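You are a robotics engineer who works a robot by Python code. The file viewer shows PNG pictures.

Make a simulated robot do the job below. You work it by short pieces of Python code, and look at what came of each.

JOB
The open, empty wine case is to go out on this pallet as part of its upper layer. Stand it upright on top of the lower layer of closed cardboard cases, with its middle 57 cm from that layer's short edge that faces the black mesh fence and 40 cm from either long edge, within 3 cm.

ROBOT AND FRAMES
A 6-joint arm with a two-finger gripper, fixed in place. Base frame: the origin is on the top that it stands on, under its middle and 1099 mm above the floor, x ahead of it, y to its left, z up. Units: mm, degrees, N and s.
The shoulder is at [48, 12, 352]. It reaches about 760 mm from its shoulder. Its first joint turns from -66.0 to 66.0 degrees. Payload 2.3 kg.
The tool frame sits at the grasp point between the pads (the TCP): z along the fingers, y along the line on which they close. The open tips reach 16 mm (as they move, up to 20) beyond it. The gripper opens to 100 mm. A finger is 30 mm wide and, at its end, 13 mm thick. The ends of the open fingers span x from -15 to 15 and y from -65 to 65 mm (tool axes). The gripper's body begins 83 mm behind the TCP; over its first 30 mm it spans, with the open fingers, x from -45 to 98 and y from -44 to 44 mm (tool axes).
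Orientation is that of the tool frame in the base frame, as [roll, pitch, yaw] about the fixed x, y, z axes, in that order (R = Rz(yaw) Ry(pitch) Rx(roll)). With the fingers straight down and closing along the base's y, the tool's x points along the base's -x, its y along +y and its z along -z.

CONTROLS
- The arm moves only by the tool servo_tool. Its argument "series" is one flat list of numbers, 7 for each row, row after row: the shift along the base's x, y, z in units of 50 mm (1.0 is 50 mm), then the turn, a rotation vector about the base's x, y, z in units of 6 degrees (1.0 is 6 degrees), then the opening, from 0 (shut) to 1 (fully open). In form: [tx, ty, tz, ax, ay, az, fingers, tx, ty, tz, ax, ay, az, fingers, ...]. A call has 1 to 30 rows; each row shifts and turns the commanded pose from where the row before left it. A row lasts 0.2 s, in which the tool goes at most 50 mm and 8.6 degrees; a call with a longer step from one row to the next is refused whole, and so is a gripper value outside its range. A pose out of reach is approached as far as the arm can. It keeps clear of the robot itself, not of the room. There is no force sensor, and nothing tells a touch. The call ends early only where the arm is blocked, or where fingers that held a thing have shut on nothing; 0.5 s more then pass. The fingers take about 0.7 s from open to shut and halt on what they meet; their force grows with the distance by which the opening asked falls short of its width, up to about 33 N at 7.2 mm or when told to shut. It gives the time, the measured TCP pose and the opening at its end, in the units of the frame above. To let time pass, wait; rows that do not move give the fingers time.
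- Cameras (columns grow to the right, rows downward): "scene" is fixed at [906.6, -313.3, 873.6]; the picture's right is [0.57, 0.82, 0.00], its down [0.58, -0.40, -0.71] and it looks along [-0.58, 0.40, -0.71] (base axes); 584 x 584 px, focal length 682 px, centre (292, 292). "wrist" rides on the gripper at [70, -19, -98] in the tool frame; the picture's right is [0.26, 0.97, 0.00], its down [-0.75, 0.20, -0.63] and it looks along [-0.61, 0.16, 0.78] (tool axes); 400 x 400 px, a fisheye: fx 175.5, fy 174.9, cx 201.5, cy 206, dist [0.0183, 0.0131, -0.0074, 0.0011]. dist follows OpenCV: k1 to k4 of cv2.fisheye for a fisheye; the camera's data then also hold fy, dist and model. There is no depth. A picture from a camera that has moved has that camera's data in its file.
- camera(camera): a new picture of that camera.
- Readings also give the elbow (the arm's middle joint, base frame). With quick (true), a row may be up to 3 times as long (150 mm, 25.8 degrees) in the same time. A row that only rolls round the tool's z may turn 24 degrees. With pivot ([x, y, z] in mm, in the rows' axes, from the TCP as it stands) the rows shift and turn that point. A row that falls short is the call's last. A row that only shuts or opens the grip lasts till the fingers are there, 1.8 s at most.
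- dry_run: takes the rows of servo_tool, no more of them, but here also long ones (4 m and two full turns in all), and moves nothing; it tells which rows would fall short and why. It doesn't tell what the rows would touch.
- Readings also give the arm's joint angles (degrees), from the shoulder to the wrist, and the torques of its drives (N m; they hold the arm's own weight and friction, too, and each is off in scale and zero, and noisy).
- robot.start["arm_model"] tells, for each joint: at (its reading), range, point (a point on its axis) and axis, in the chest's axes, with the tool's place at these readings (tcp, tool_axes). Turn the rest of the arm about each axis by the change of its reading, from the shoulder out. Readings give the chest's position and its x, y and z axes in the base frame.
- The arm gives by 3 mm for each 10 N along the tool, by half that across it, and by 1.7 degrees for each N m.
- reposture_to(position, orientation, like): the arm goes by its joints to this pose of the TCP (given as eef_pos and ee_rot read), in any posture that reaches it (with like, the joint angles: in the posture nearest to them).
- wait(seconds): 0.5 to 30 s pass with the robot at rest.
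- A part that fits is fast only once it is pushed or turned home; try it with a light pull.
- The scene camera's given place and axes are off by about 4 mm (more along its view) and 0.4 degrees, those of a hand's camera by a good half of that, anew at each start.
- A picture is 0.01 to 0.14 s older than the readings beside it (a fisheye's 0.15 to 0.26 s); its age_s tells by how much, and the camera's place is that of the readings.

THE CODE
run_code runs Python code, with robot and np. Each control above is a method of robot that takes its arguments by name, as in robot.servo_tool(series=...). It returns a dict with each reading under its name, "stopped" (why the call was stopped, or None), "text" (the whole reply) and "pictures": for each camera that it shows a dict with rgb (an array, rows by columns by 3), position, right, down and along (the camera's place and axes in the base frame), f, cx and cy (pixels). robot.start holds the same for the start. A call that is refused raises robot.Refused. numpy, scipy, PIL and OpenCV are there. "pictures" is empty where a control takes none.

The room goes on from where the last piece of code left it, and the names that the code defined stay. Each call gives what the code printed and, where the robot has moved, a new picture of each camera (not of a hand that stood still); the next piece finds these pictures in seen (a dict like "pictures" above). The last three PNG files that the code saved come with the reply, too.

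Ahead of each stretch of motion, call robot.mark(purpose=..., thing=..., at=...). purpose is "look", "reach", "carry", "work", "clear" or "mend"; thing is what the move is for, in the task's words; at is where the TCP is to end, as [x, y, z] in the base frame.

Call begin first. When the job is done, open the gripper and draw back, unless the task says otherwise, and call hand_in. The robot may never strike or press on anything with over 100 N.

Request:
begin()

```text
The code runs in /workdir/runs/start0.
time: 0.0
eef_pos: [394.6, 98.4, 345.7]
ee_rot: [180.0, 0.1, -179.8]
width: 99.9
joint angles: [-14.1, 19.0, 0.0, 92.7, 0.0, 68.3, 14.1]
joint torques: [-0.36, -6.41, -1.03, -3.86, 0.0, 0.0, 0.04]
elbow: [167.3, 38.6, 624.4]
chest position: [-0.9, -1.1, 352.0]
chest axes: [[1.0, 0.0, 0.0], [0.0, 1.0, 0.0], [0.0, 0.0, 1.0]]
at 0 s; pictures: scene, wrist
```

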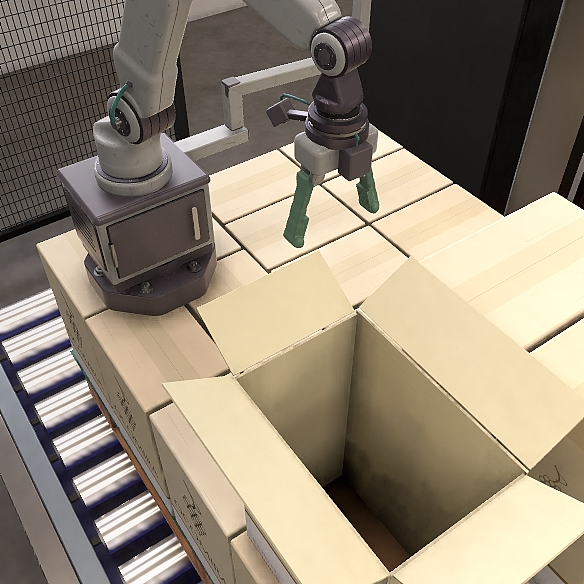

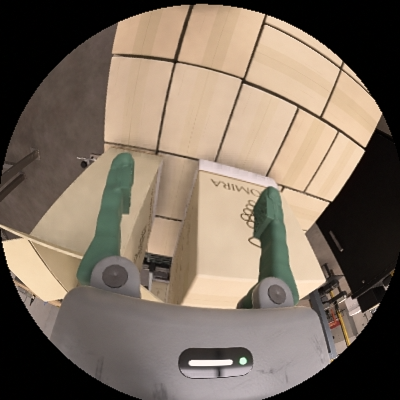

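```python
from PIL import Image
import cv2
s=robot.start
print({k:v for k,v in s.items() if k not in('pictures',)})
for n,p in s['pictures'].items():
    print(n,{k:v for k,v in p.items() if k!='rgb'})
Image.fromarray(s['pictures']['scene']['rgb']).resize((1460,1460),Image.BICUBIC).save('scene0.png')
Image.fromarray(s['pictures']['wrist']['rgb']).resize((1400,1400),Image.BICUBIC).save('wrist0.png')
```

```text
{'stopped': None, 'text': 'time: 0.0\neef_pos: [394.6, 98.4, 345.7]\nee_rot: [180.0, 0.1, -179.8]\nwidth: 99.9\njoint angles: [-14.1, 19.0, 0.0, 92.7, 0.0, 68.3, 14.1]\njoint torques: [-0.36, -6.41, -1.03, -3.86, 0.0, 0.0, 0.04]\nelbow: [167.3, 38.6, 624.4]\nchest position: [-0.9, -1.1, 352.0]\nchest axes: [[1.0, 0.0, 0.0], [0.0, 1.0, 0.0], [0.0, 0.0, 1.0]]', 'time': 0.0, 'eef_pos': [394.6, 98.4, 345.7], 'ee_rot': [180.0, 0.1, -179.8], 'width': 99.9, 'joint angles': [-14.1, 19.0, 0.0, 92.7, 0.0, 68.3, 14.1], 'joint torques': [-0.36, -6.41, -1.03, -3.86, 0.0, 0.0, 0.04], 'elbow': [167.3, 38.6, 624.4], 'chest position': [-0.9, -1.1, 352.0], 'chest axes': [[1.0, 0.0, 0.0], [0.0, 1.0, 0.0], [0.0, 0.0, 1.0]], 'arm_model': {'at': [-14.12, 18.96, 0.0, 92.7, 0.02, 68.31, 14.06], 'range': [[-64.0, 64.0], [-84.0, 118.0], [0.0, 0.0], [2.0, 147.0], [-164.0, 164.0], [-115.0, 115.0], [-172.0, 172.0]], 'point': [[0.0, 0.0, -112.0], [48.5, 12.2, 0.0], [76.6, 19.3, 84.3], [166.0, 41.7, 272.4], [245.4, 61.7, 268.0], [394.3, 99.2, 207.0], [394.3, 99.2, 144.0]], 'axis': [[0.0, 0.0, -1.0], [-0.2439, 0.9698, 0.0], [0.0, 0.0, 0.0], [-0.2439, 0.9698, 0.0], [0.9014, 0.2267, -0.369], [-0.2438, 0.9698, 0.0003], [0.0006, 0.0004, -1.0]], 'slides': [False, False, False, False, False, False, False], 'tcp': [394.4, 99.3, -6.0], 'tool_axes': [[-1.0, -0.0009, -0.0006], [-0.0009, 1.0, 0.0004], [0.0006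, 0.0004, -1.0]]}}
scene {'position': array([ 906.6, -313.3,  873.6]), 'right': array([0.5668, 0.8238, 0.    ]), 'down': array([ 0.5841, -0.4019, -0.7052]), 'along': array([-0.581 ,  0.3998, -0.709 ]), 'f': 682.0, 'cx': 292.0, 'cy': 292.0, 'age_s': 0.036}
wrist {'position': array([325.5,  82.2, 444.5]), 'right': array([-2.575e-01,  9.663e-01,  4.000e-04]), 'down': array([0.7506, 0.1998, 0.6298]), 'along': array([ 0.6085,  0.1624, -0.7767]), 'f': 175.5, 'cx': 201.5, 'cy': 206.0, 'fy': 174.9, 'dist': array([ 0.0183,  0.0131, -0.0074,  0.0011]), 'model': 'fisheye', 'age_s': 0.212}
at 0 s; pictures: scene0.png, wrist0.png
```

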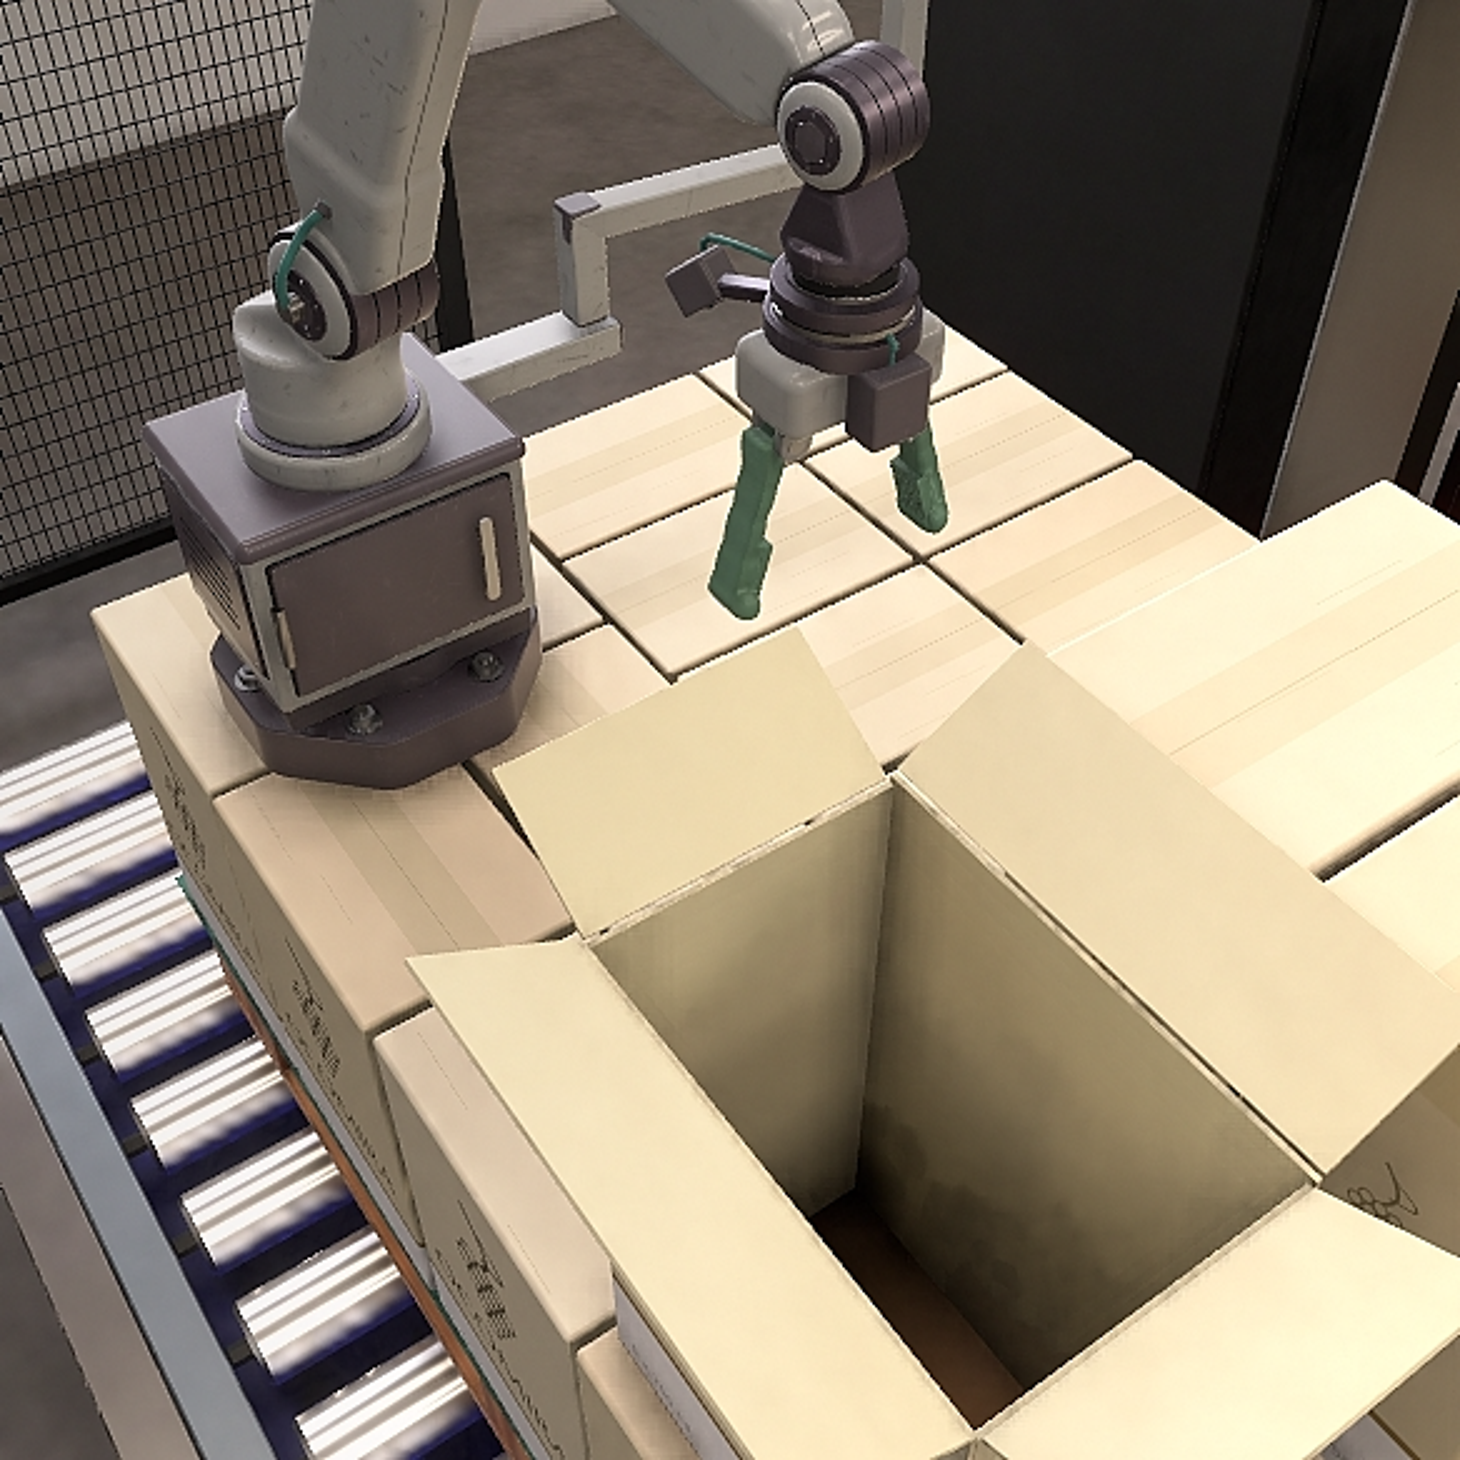

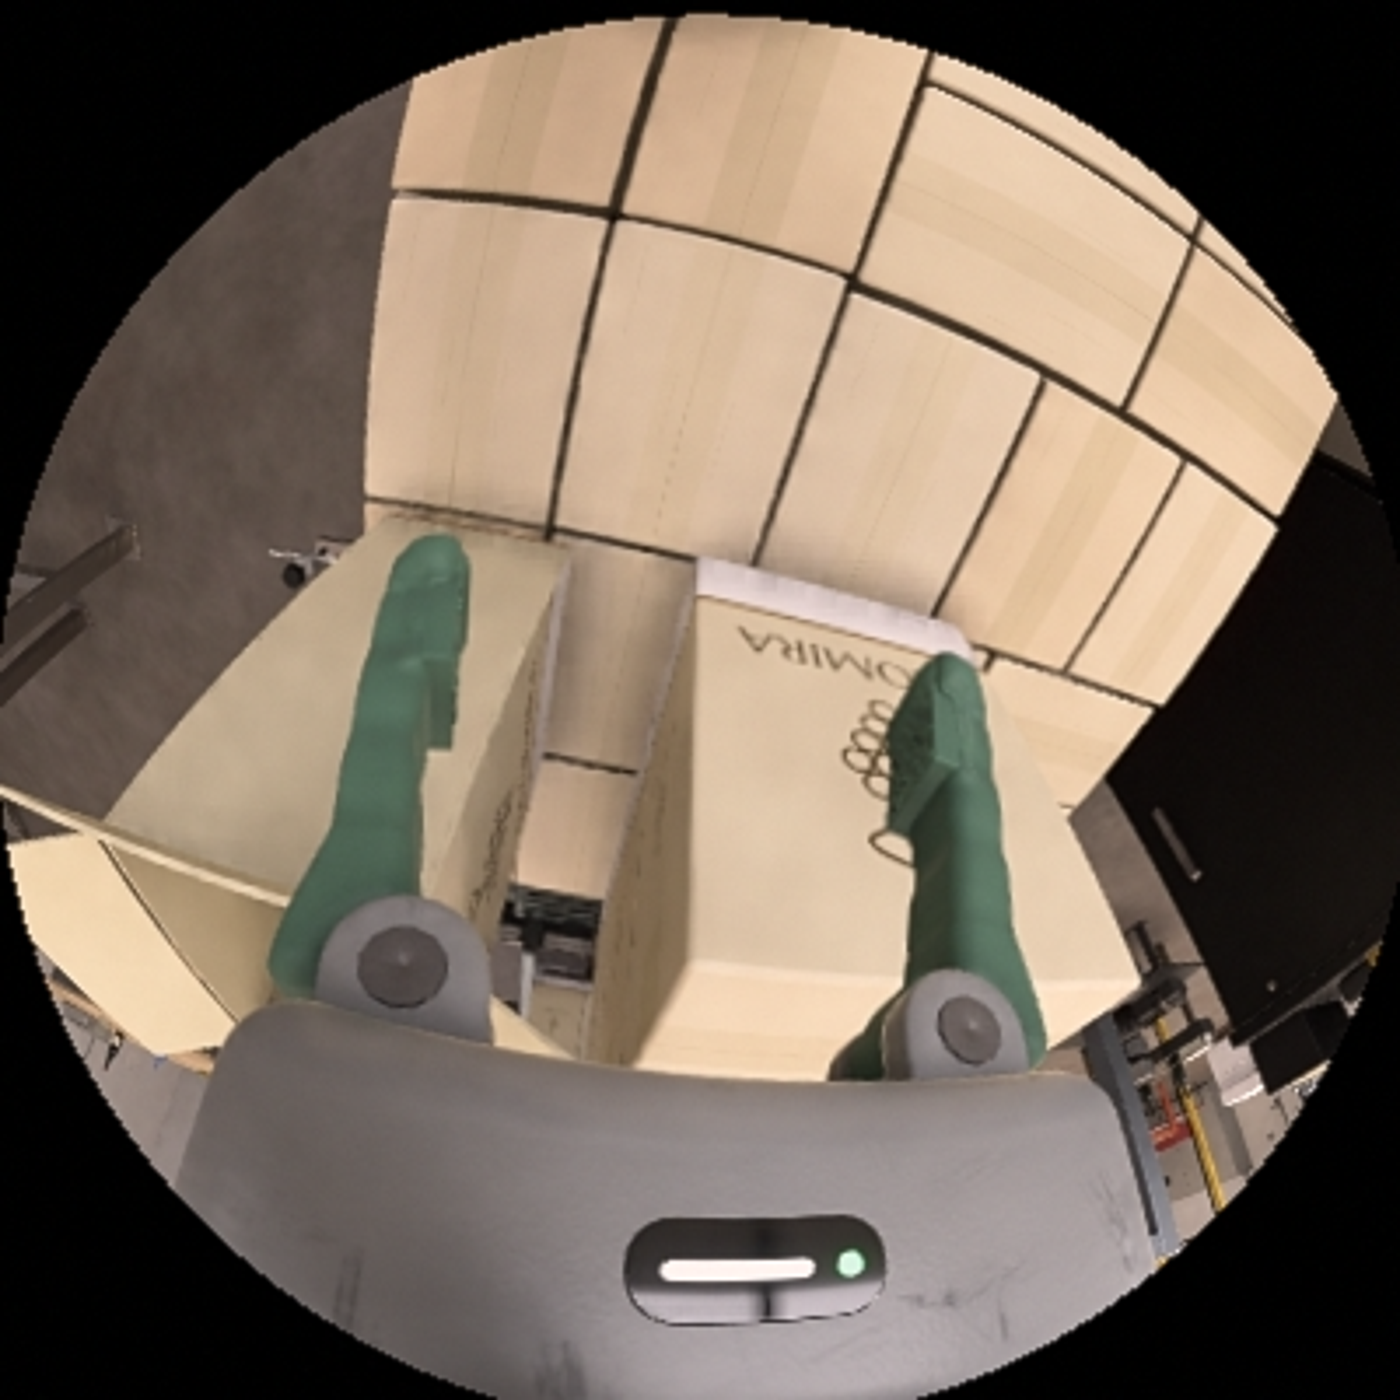

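```python
from PIL import ImageDraw
def proj(p,P):
    P=np.asarray(P,float); d=P-p['position']
    x=d@p['right']; y=d@p['down']; z=d@p['along']
    if p.get('model')=='fisheye':
        r=np.hypot(x,y); th=np.arctan2(r,z); k=p['dist']
        td=th*(1+k[0]*th**2+k[1]*th**4+k[2]*th**6+k[3]*th**8)
        sc=td/np.maximum(r,1e-9)
        return np.stack([p['cx']+p['f']*x*sc,p['cy']+p['fy']*y*sc],-1)
    z=np.where(z>1,z,np.nan)
    return np.stack([p['cx']+p['f']*x/z,p['cy']+p['f']*y/z],-1)
def ray(p,u,v):
    if p.get('model')=='fisheye':
        a=(u-p['cx'])/p['f']; b=(v-p['cy'])/p['fy']; td=np.hypot(a,b); k=p['dist']; th=td
        for i in range(30):
            th=td/(1+k[0]*th**2+k[1]*th**4+k[2]*th**6+k[3]*th**8)
        d=np.sin(th)*(a/td*p['right']+b/td*p['down'])+np.cos(th)*p['along']
    else:
        d=(u-p['cx'])/p['f']*p['right']+(v-p['cy'])/p['f']*p['down']+p['along']
    return d/np.linalg.norm(d)
def onz(p,u,v,z=0):
    d=ray(p,u,v); t=(z-p['position'][2])/d[2]; return p['position']+t*d
def rect(p,z,xr=(-300,1200),yr=(-400,900),sc=1.0):
    xs=np.arange(xr[0],xr[1],1/sc); ys=np.arange(yr[1],yr[0],-1/sc)
    X,Y=np.meshgrid(xs,ys); P=np.stack([X,Y,np.full_like(X,z)],-1)
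    uv=np.nan_to_num(proj(p,P),nan=-100).astype(np.float32)
    im=cv2.remap(p['rgb'],uv[...,0]-0.5,uv[...,1]-0.5,cv2.INTER_CUBIC)
    I=Image.fromarray(im); D=ImageDraw.Draw(I)
    for x in range(xr[0],xr[1],100):
        for y in range(yr[0],yr[1],100):
            a=(x-xr[0])*sc;b=(yr[1]-y)*sc
            D.line([a-4,b,a+4,b],fill='red');D.line([a,b-4,a,b+4],fill='red')
            if x%200==0 and y%200==0: D.text((a+3,b+3),f'{x},{y}',fill='blue')
    return I
S0=s['pictures']['scene'];W0=s['pictures']['wrist']
rect(S0,0).save('rs.png');rect(W0,0).save('rw.png')
```

```text
at 0 s; pictures: rs.png, rw.png
```

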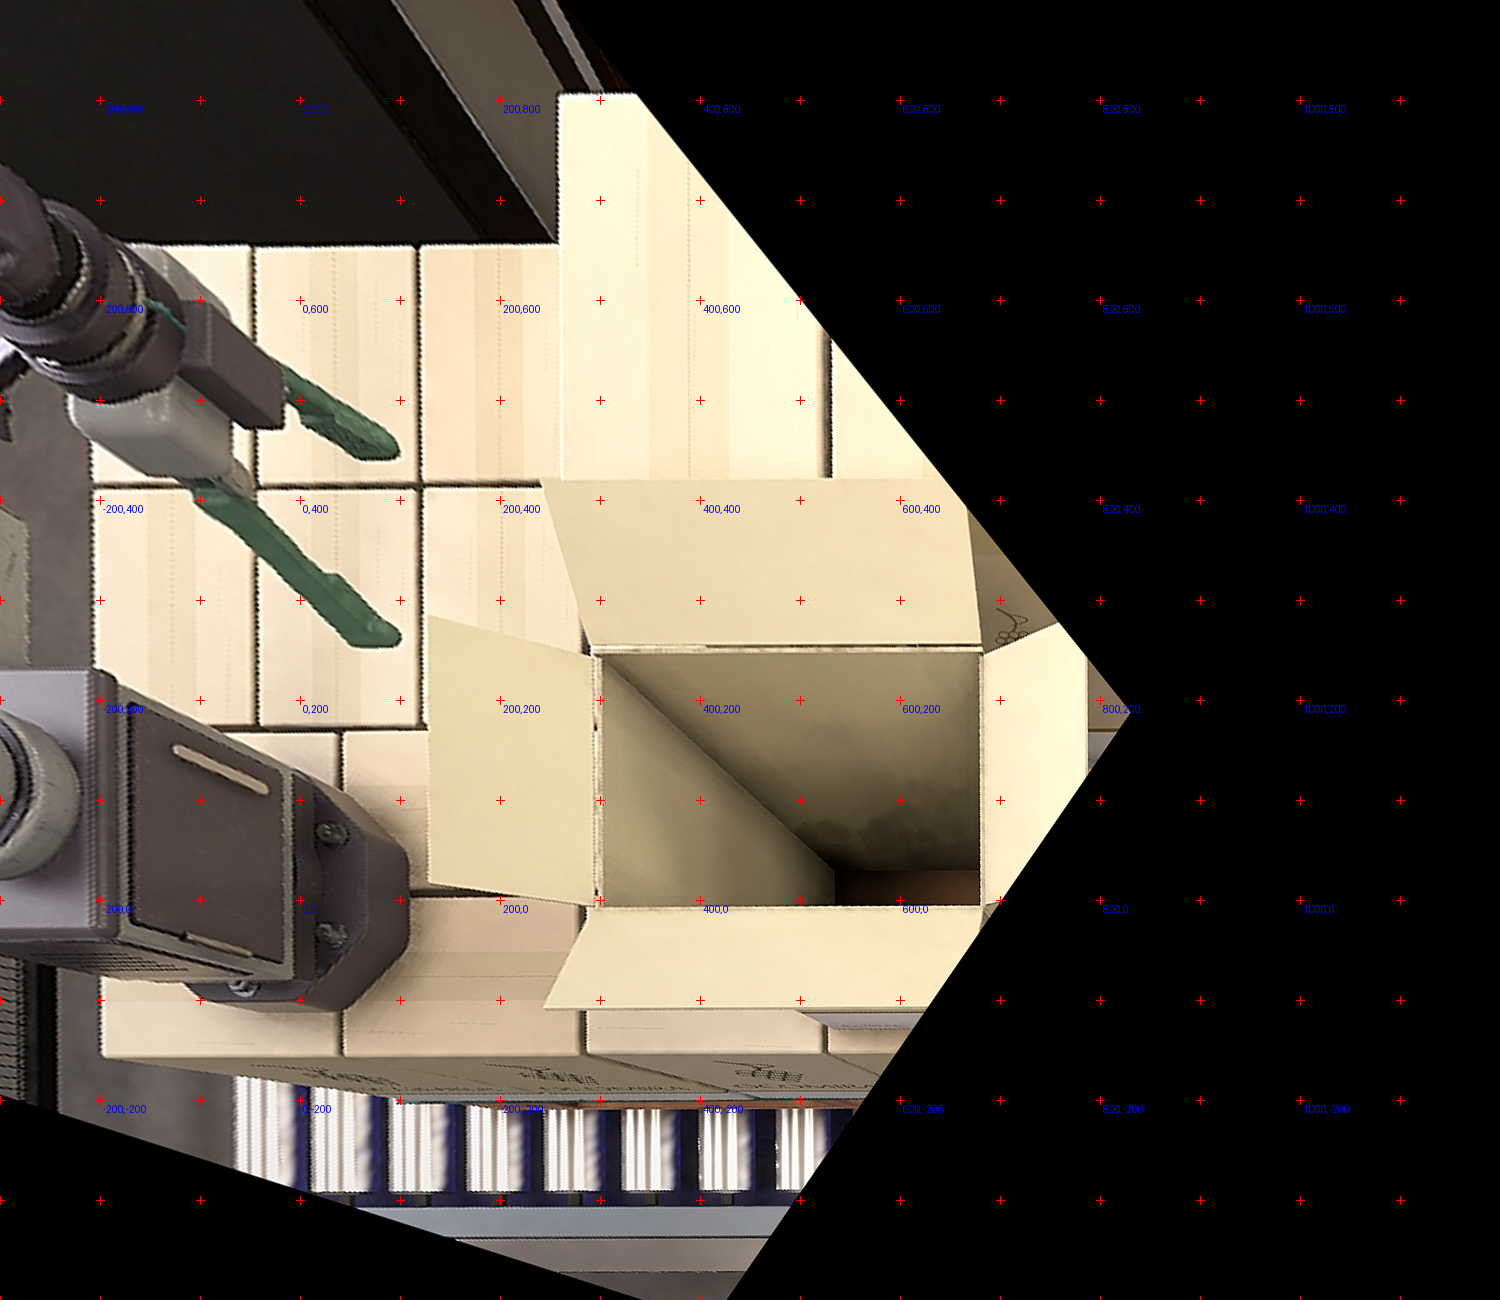

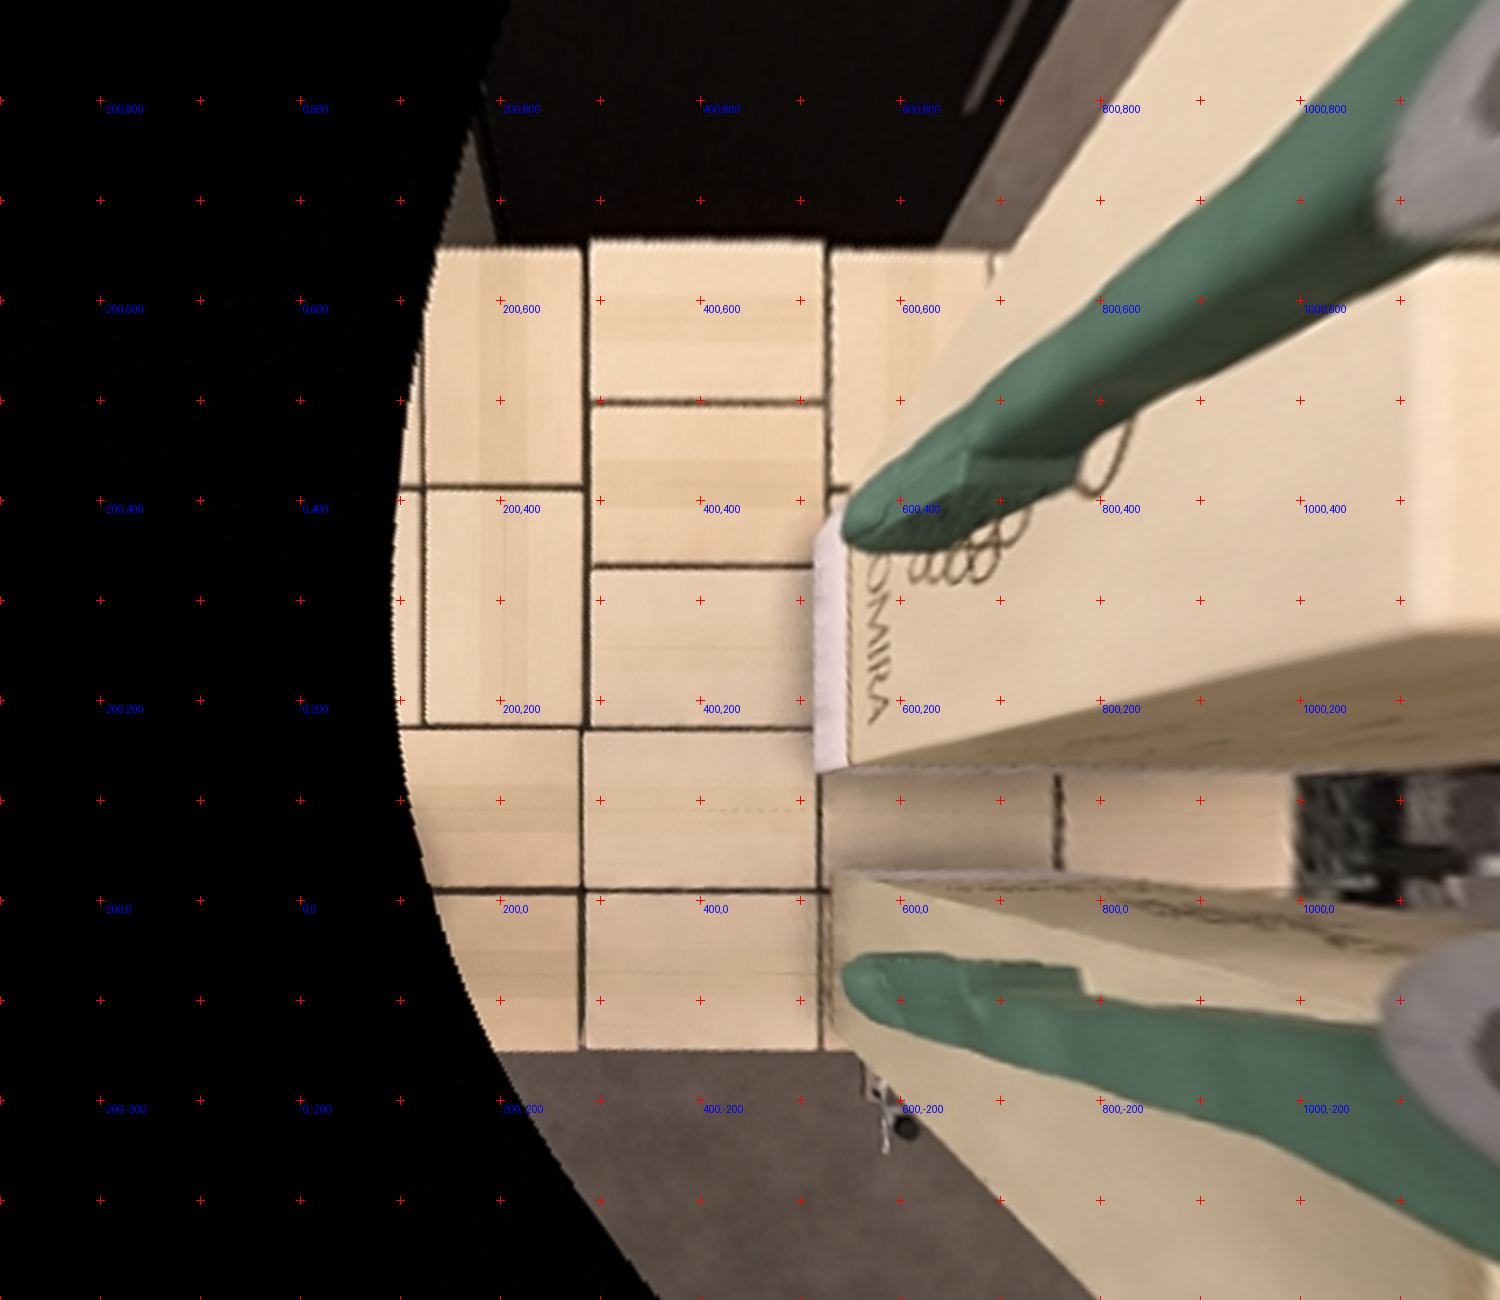

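```python
def avg(cam,n=8):
    ps=[robot.camera(camera=cam)['pictures'][cam] for i in range(n)]
    p=dict(ps[-1]); p['rgb']=np.mean([q['rgb'].astype(float) for q in ps],0).round().astype(np.uint8); return p
S0=avg('scene');W0=avg('wrist')
def crop(p,box,k,name,pts=None):
    I=Image.fromarray(p['rgb']).crop(box).resize(((box[2]-box[0])*k,(box[3]-box[1])*k),Image.BICUBIC)
    D=ImageDraw.Draw(I)
    for u in range((box[0]//20+1)*20,box[2],20):
        D.line([(u-box[0])*k,0,(u-box[0])*k,8],fill='red');D.text(((u-box[0])*k+2,8),str(u),fill='red')
    for v in range((box[1]//20+1)*20,box[3],20):
        D.line([0,(v-box[1])*k,8,(v-box[1])*k],fill='red');D.text((10,(v-box[1])*k-5),str(v),fill='red')
    if pts is not None:
        for poly in pts:
            poly=np.asarray(poly,float)
            dense=np.concatenate([np.linspace(poly[i],poly[i+1],20) for i in range(len(poly)-1)])
            uv=(proj(p,dense)-np.array(box[:2]))*k
            D.line([tuple(a) for a in uv if np.all(np.isfinite(a))],fill=(255,0,0),width=1)
    I.save(name)
crop(S0,(150,230,400,440),6,'a.png')
crop(S0,(334,230,584,500),5,'b.png')
crop(W0,(0,130,200,330),7,'c.png')
```

```text
at 0 s; pictures: a.png, b.png, c.png
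```

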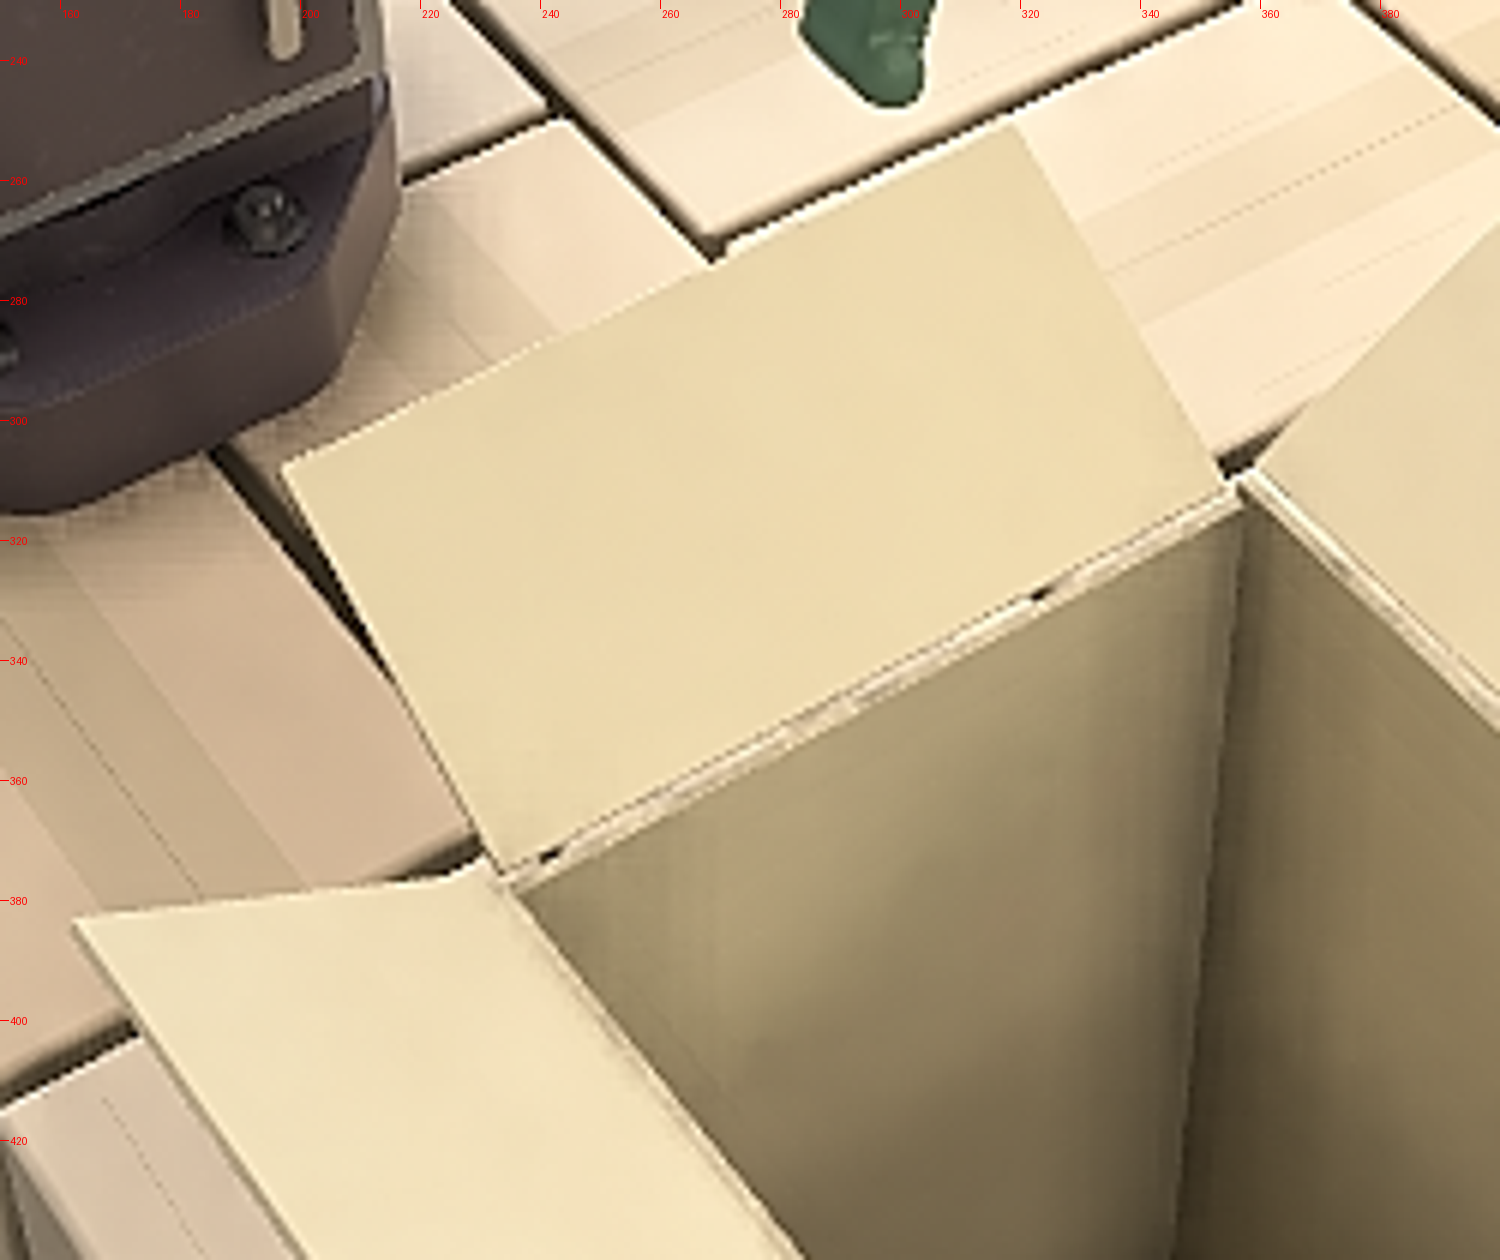

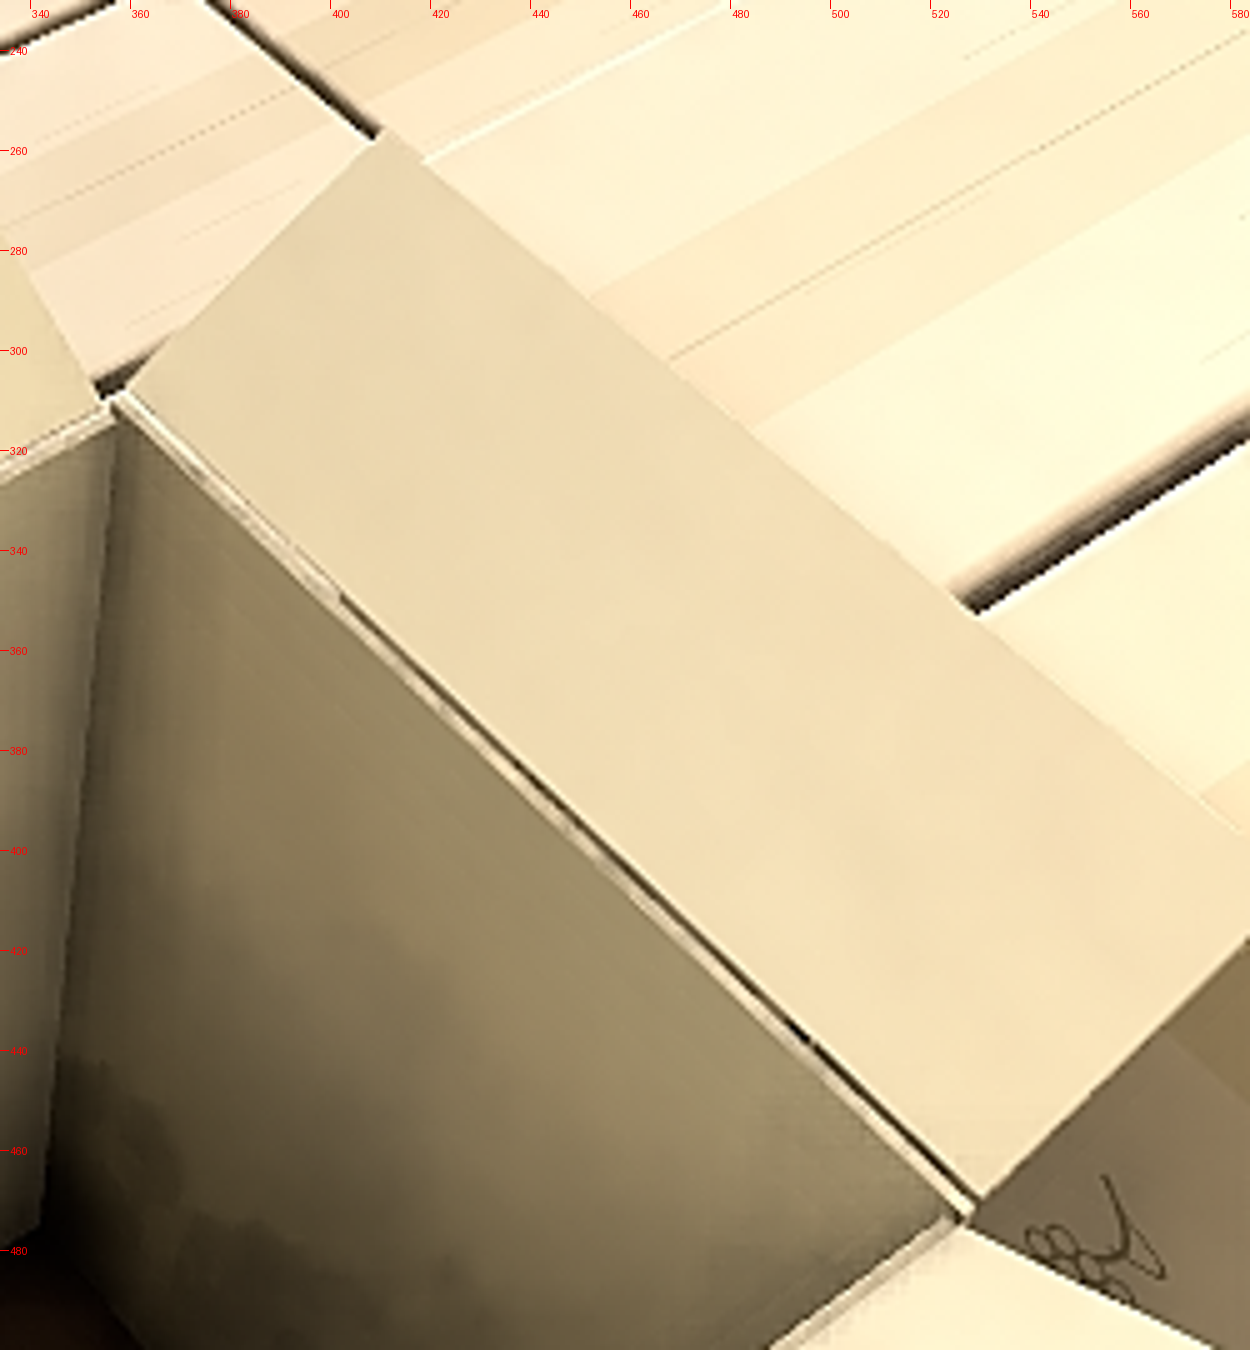

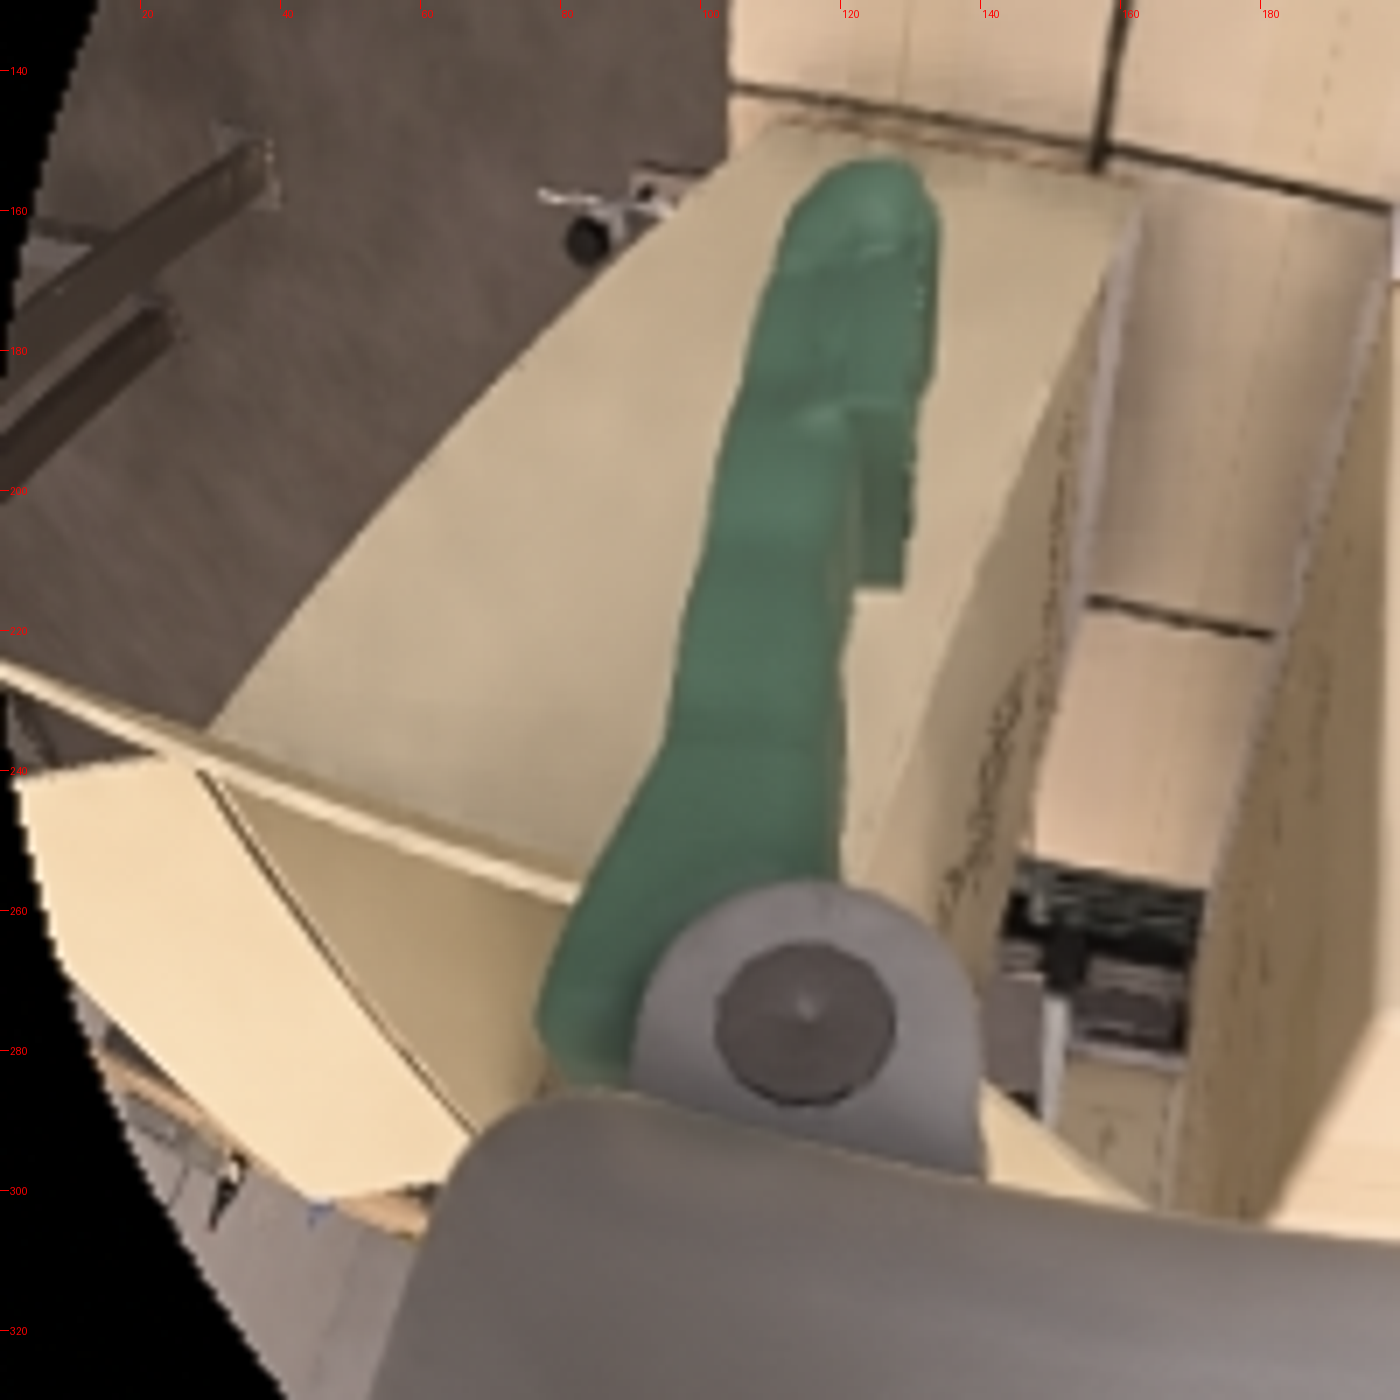

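```python
from scipy.optimize import least_squares
from scipy.spatial.transform import Rotation as Rot
def casepts(q):
    cx,cy,yaw,L,W,H,a1,a2,a3,f1,f2=q
    t=3.5
    R=Rot.from_euler('z',yaw,degrees=True).as_matrix()
    P={}
    for sx,nx in((-1,'m'),(1,'p')):
        for sy,ny in((-1,'m'),(1,'p')):
            P['ri'+nx+ny]=[sx*(L/2-t),sy*(W/2-t),H]
            P['ro'+nx+ny]=[sx*(L/2),sy*(W/2),H]
            P['bi'+nx+ny]=[sx*(L/2-t),sy*(W/2-t),5]
            P['bo'+nx+ny]=[sx*(L/2),sy*(W/2),0]
    c,sn=np.cos(np.radians([a1,a2,a3])),np.sin(np.radians([a1,a2,a3]))
    for sg,n in((-1,'m'),(1,'p')):
        P['f1r'+n]=[-L/2+1,sg*(W/2-t),H+3]
        P['f1t'+n]=[-L/2+1-f1*c[0],sg*(W/2-t),H+3+f1*sn[0]]
        P['f2r'+n]=[sg*(L/2-1),W/2-1,H+4]
        P['f2t'+n]=[sg*(L/2-1),W/2-1+f2*c[1],H+4+f2*sn[1]]
        P['f3r'+n]=[sg*(L/2-1),-W/2+1,H+4]
        P['f3t'+n]=[sg*(L/2-1),-W/2+1-f2*c[2],H+4+f2*sn[2]]
    return {k:R@np.array(v,float)+[cx,cy,0] for k,v in P.items()}
obsS={'rimp':(357.2,314.2),'rimm':(235.3,378.8),'ripp':(523,472.4),'ripm':(390.8,571.2),'bimp':(342.8,474.8),
'f1tm':(197.2,307.5),'f1tp':(318.7,250.3),'f1rm':(233.8,375.5),'f1rp':(354.5,310.5),'f2tm':(411.6,255.4),'f2rm':(359.6,307.6),'f2rp':(530,469.6),'f3tm':(162.5,383),'bomm':(247.5,535.5)}
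obsW={'f3tm':(2.3,241.5),'f3tp':(44.3,301),'bomm':(111,146.5),'bomp':(163,156)}
def res(q):
    P=casepts(q);r=[]
    for k,v in obsS.items(): r+=list(proj(S0,P[k])-v)
    for k,v in obsW.items(): r+=list(proj(W0,P[k])-v)
    n=np.cross(P['f1tm']-W0['position'],P['f1tp']-W0['position']);n/=np.linalg.norm(n)
    for uv in[(1,225),(26,236.2),(82,256.2)]: r.append(175*n@ray(W0,*uv))
    return r
o=least_squares(res,[650,-45,0,240,160,333,25,35,35,80,80]);q0=o.x
print(q0.round(1),np.round(o.fun,1))
P0=casepts(q0)
for k in P0: print(k,P0[k].round(1))
def polys(P):
    return [[P[k] for k in ks] for ks in (['romm','romp','ropp','ropm','romm'],['bomm','bomp','bopp','bopm','bomm'],['bomm','romm'],['bomp','romp'],['bopp','ropp'],['bopm','ropm'],['f1rm','f1tm','f1tp','f1rp'],['f2rm','f2tm','f2tp','f2rp'],['f3rm','f3tm','f3tp','f3rp'])]
crop(S0,(140,220,584,584),3,'a.png',polys(P0));crop(W0,(0,0,400,400),3,'b.png',polys(P0))
rect(S0,0,(-300,400),(-250,750),1.4).save('c.png')
```

```text
[ 6.506e+02 -4.680e+01  2.000e-01  2.390e+02  1.602e+02  3.372e+02
  2.590e+01  3.210e+01  2.580e+01  7.860e+01  7.700e+01] [  1.   -0.7   1.2  -0.5   0.6  -0.2  -0.4   0.1  -0.7  -1.7  -0.7   0.4
   0.2  -0.1   1.2  -0.8   2.5  -0.3  -2.4   1.7  -0.7   1.   -1.2   0.8
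   2.5   4.   -0.   -2.5 -11.7   1.1   1.7  -0.    0.1   0.5   1.7   0.6
  -0.1  -0.1  -0. ]
rimm [ 534.8 -123.9  337.2]
romm [ 531.3 -127.4  337.2]
bimm [ 534.8 -123.9    5. ]
bomm [ 531.3 -127.4    0. ]
rimp [534.3  29.4 337.2]
romp [530.8  32.9 337.2]
bimp [534.3  29.4   5. ]
bomp [530.8  32.9   0. ]
ripm [ 766.8 -123.   337.2]
ropm [ 770.4 -126.5  337.2]
bipm [ 766.8 -123.     5. ]
bopm [ 770.4 -126.5    0. ]
ripp [766.3  30.2 337.2]
ropp [769.8  33.7 337.2]
bipp [766.3  30.2   5. ]
bopp [769.8  33.7   0. ]
f1rm [ 532.3 -123.9  340.2]
f1tm [ 461.6 -124.1  374.5]
f2rm [531.8  31.9 341.2]
f2tm [531.5  97.1 382. ]
f3rm [ 532.3 -126.4  341.2]
f3tm [ 532.6 -195.7  374.7]
f1rp [531.8  29.4 340.2]
f1tp [461.1  29.1 374.5]
f2rp [768.8  32.7 341.2]
f2tp [768.5  98.  382. ]
f3rp [ 769.3 -125.5  341.2]
f3tp [ 769.6 -194.8  374.7]
at 0 s; pictures: a.png, b.png, c.png
```

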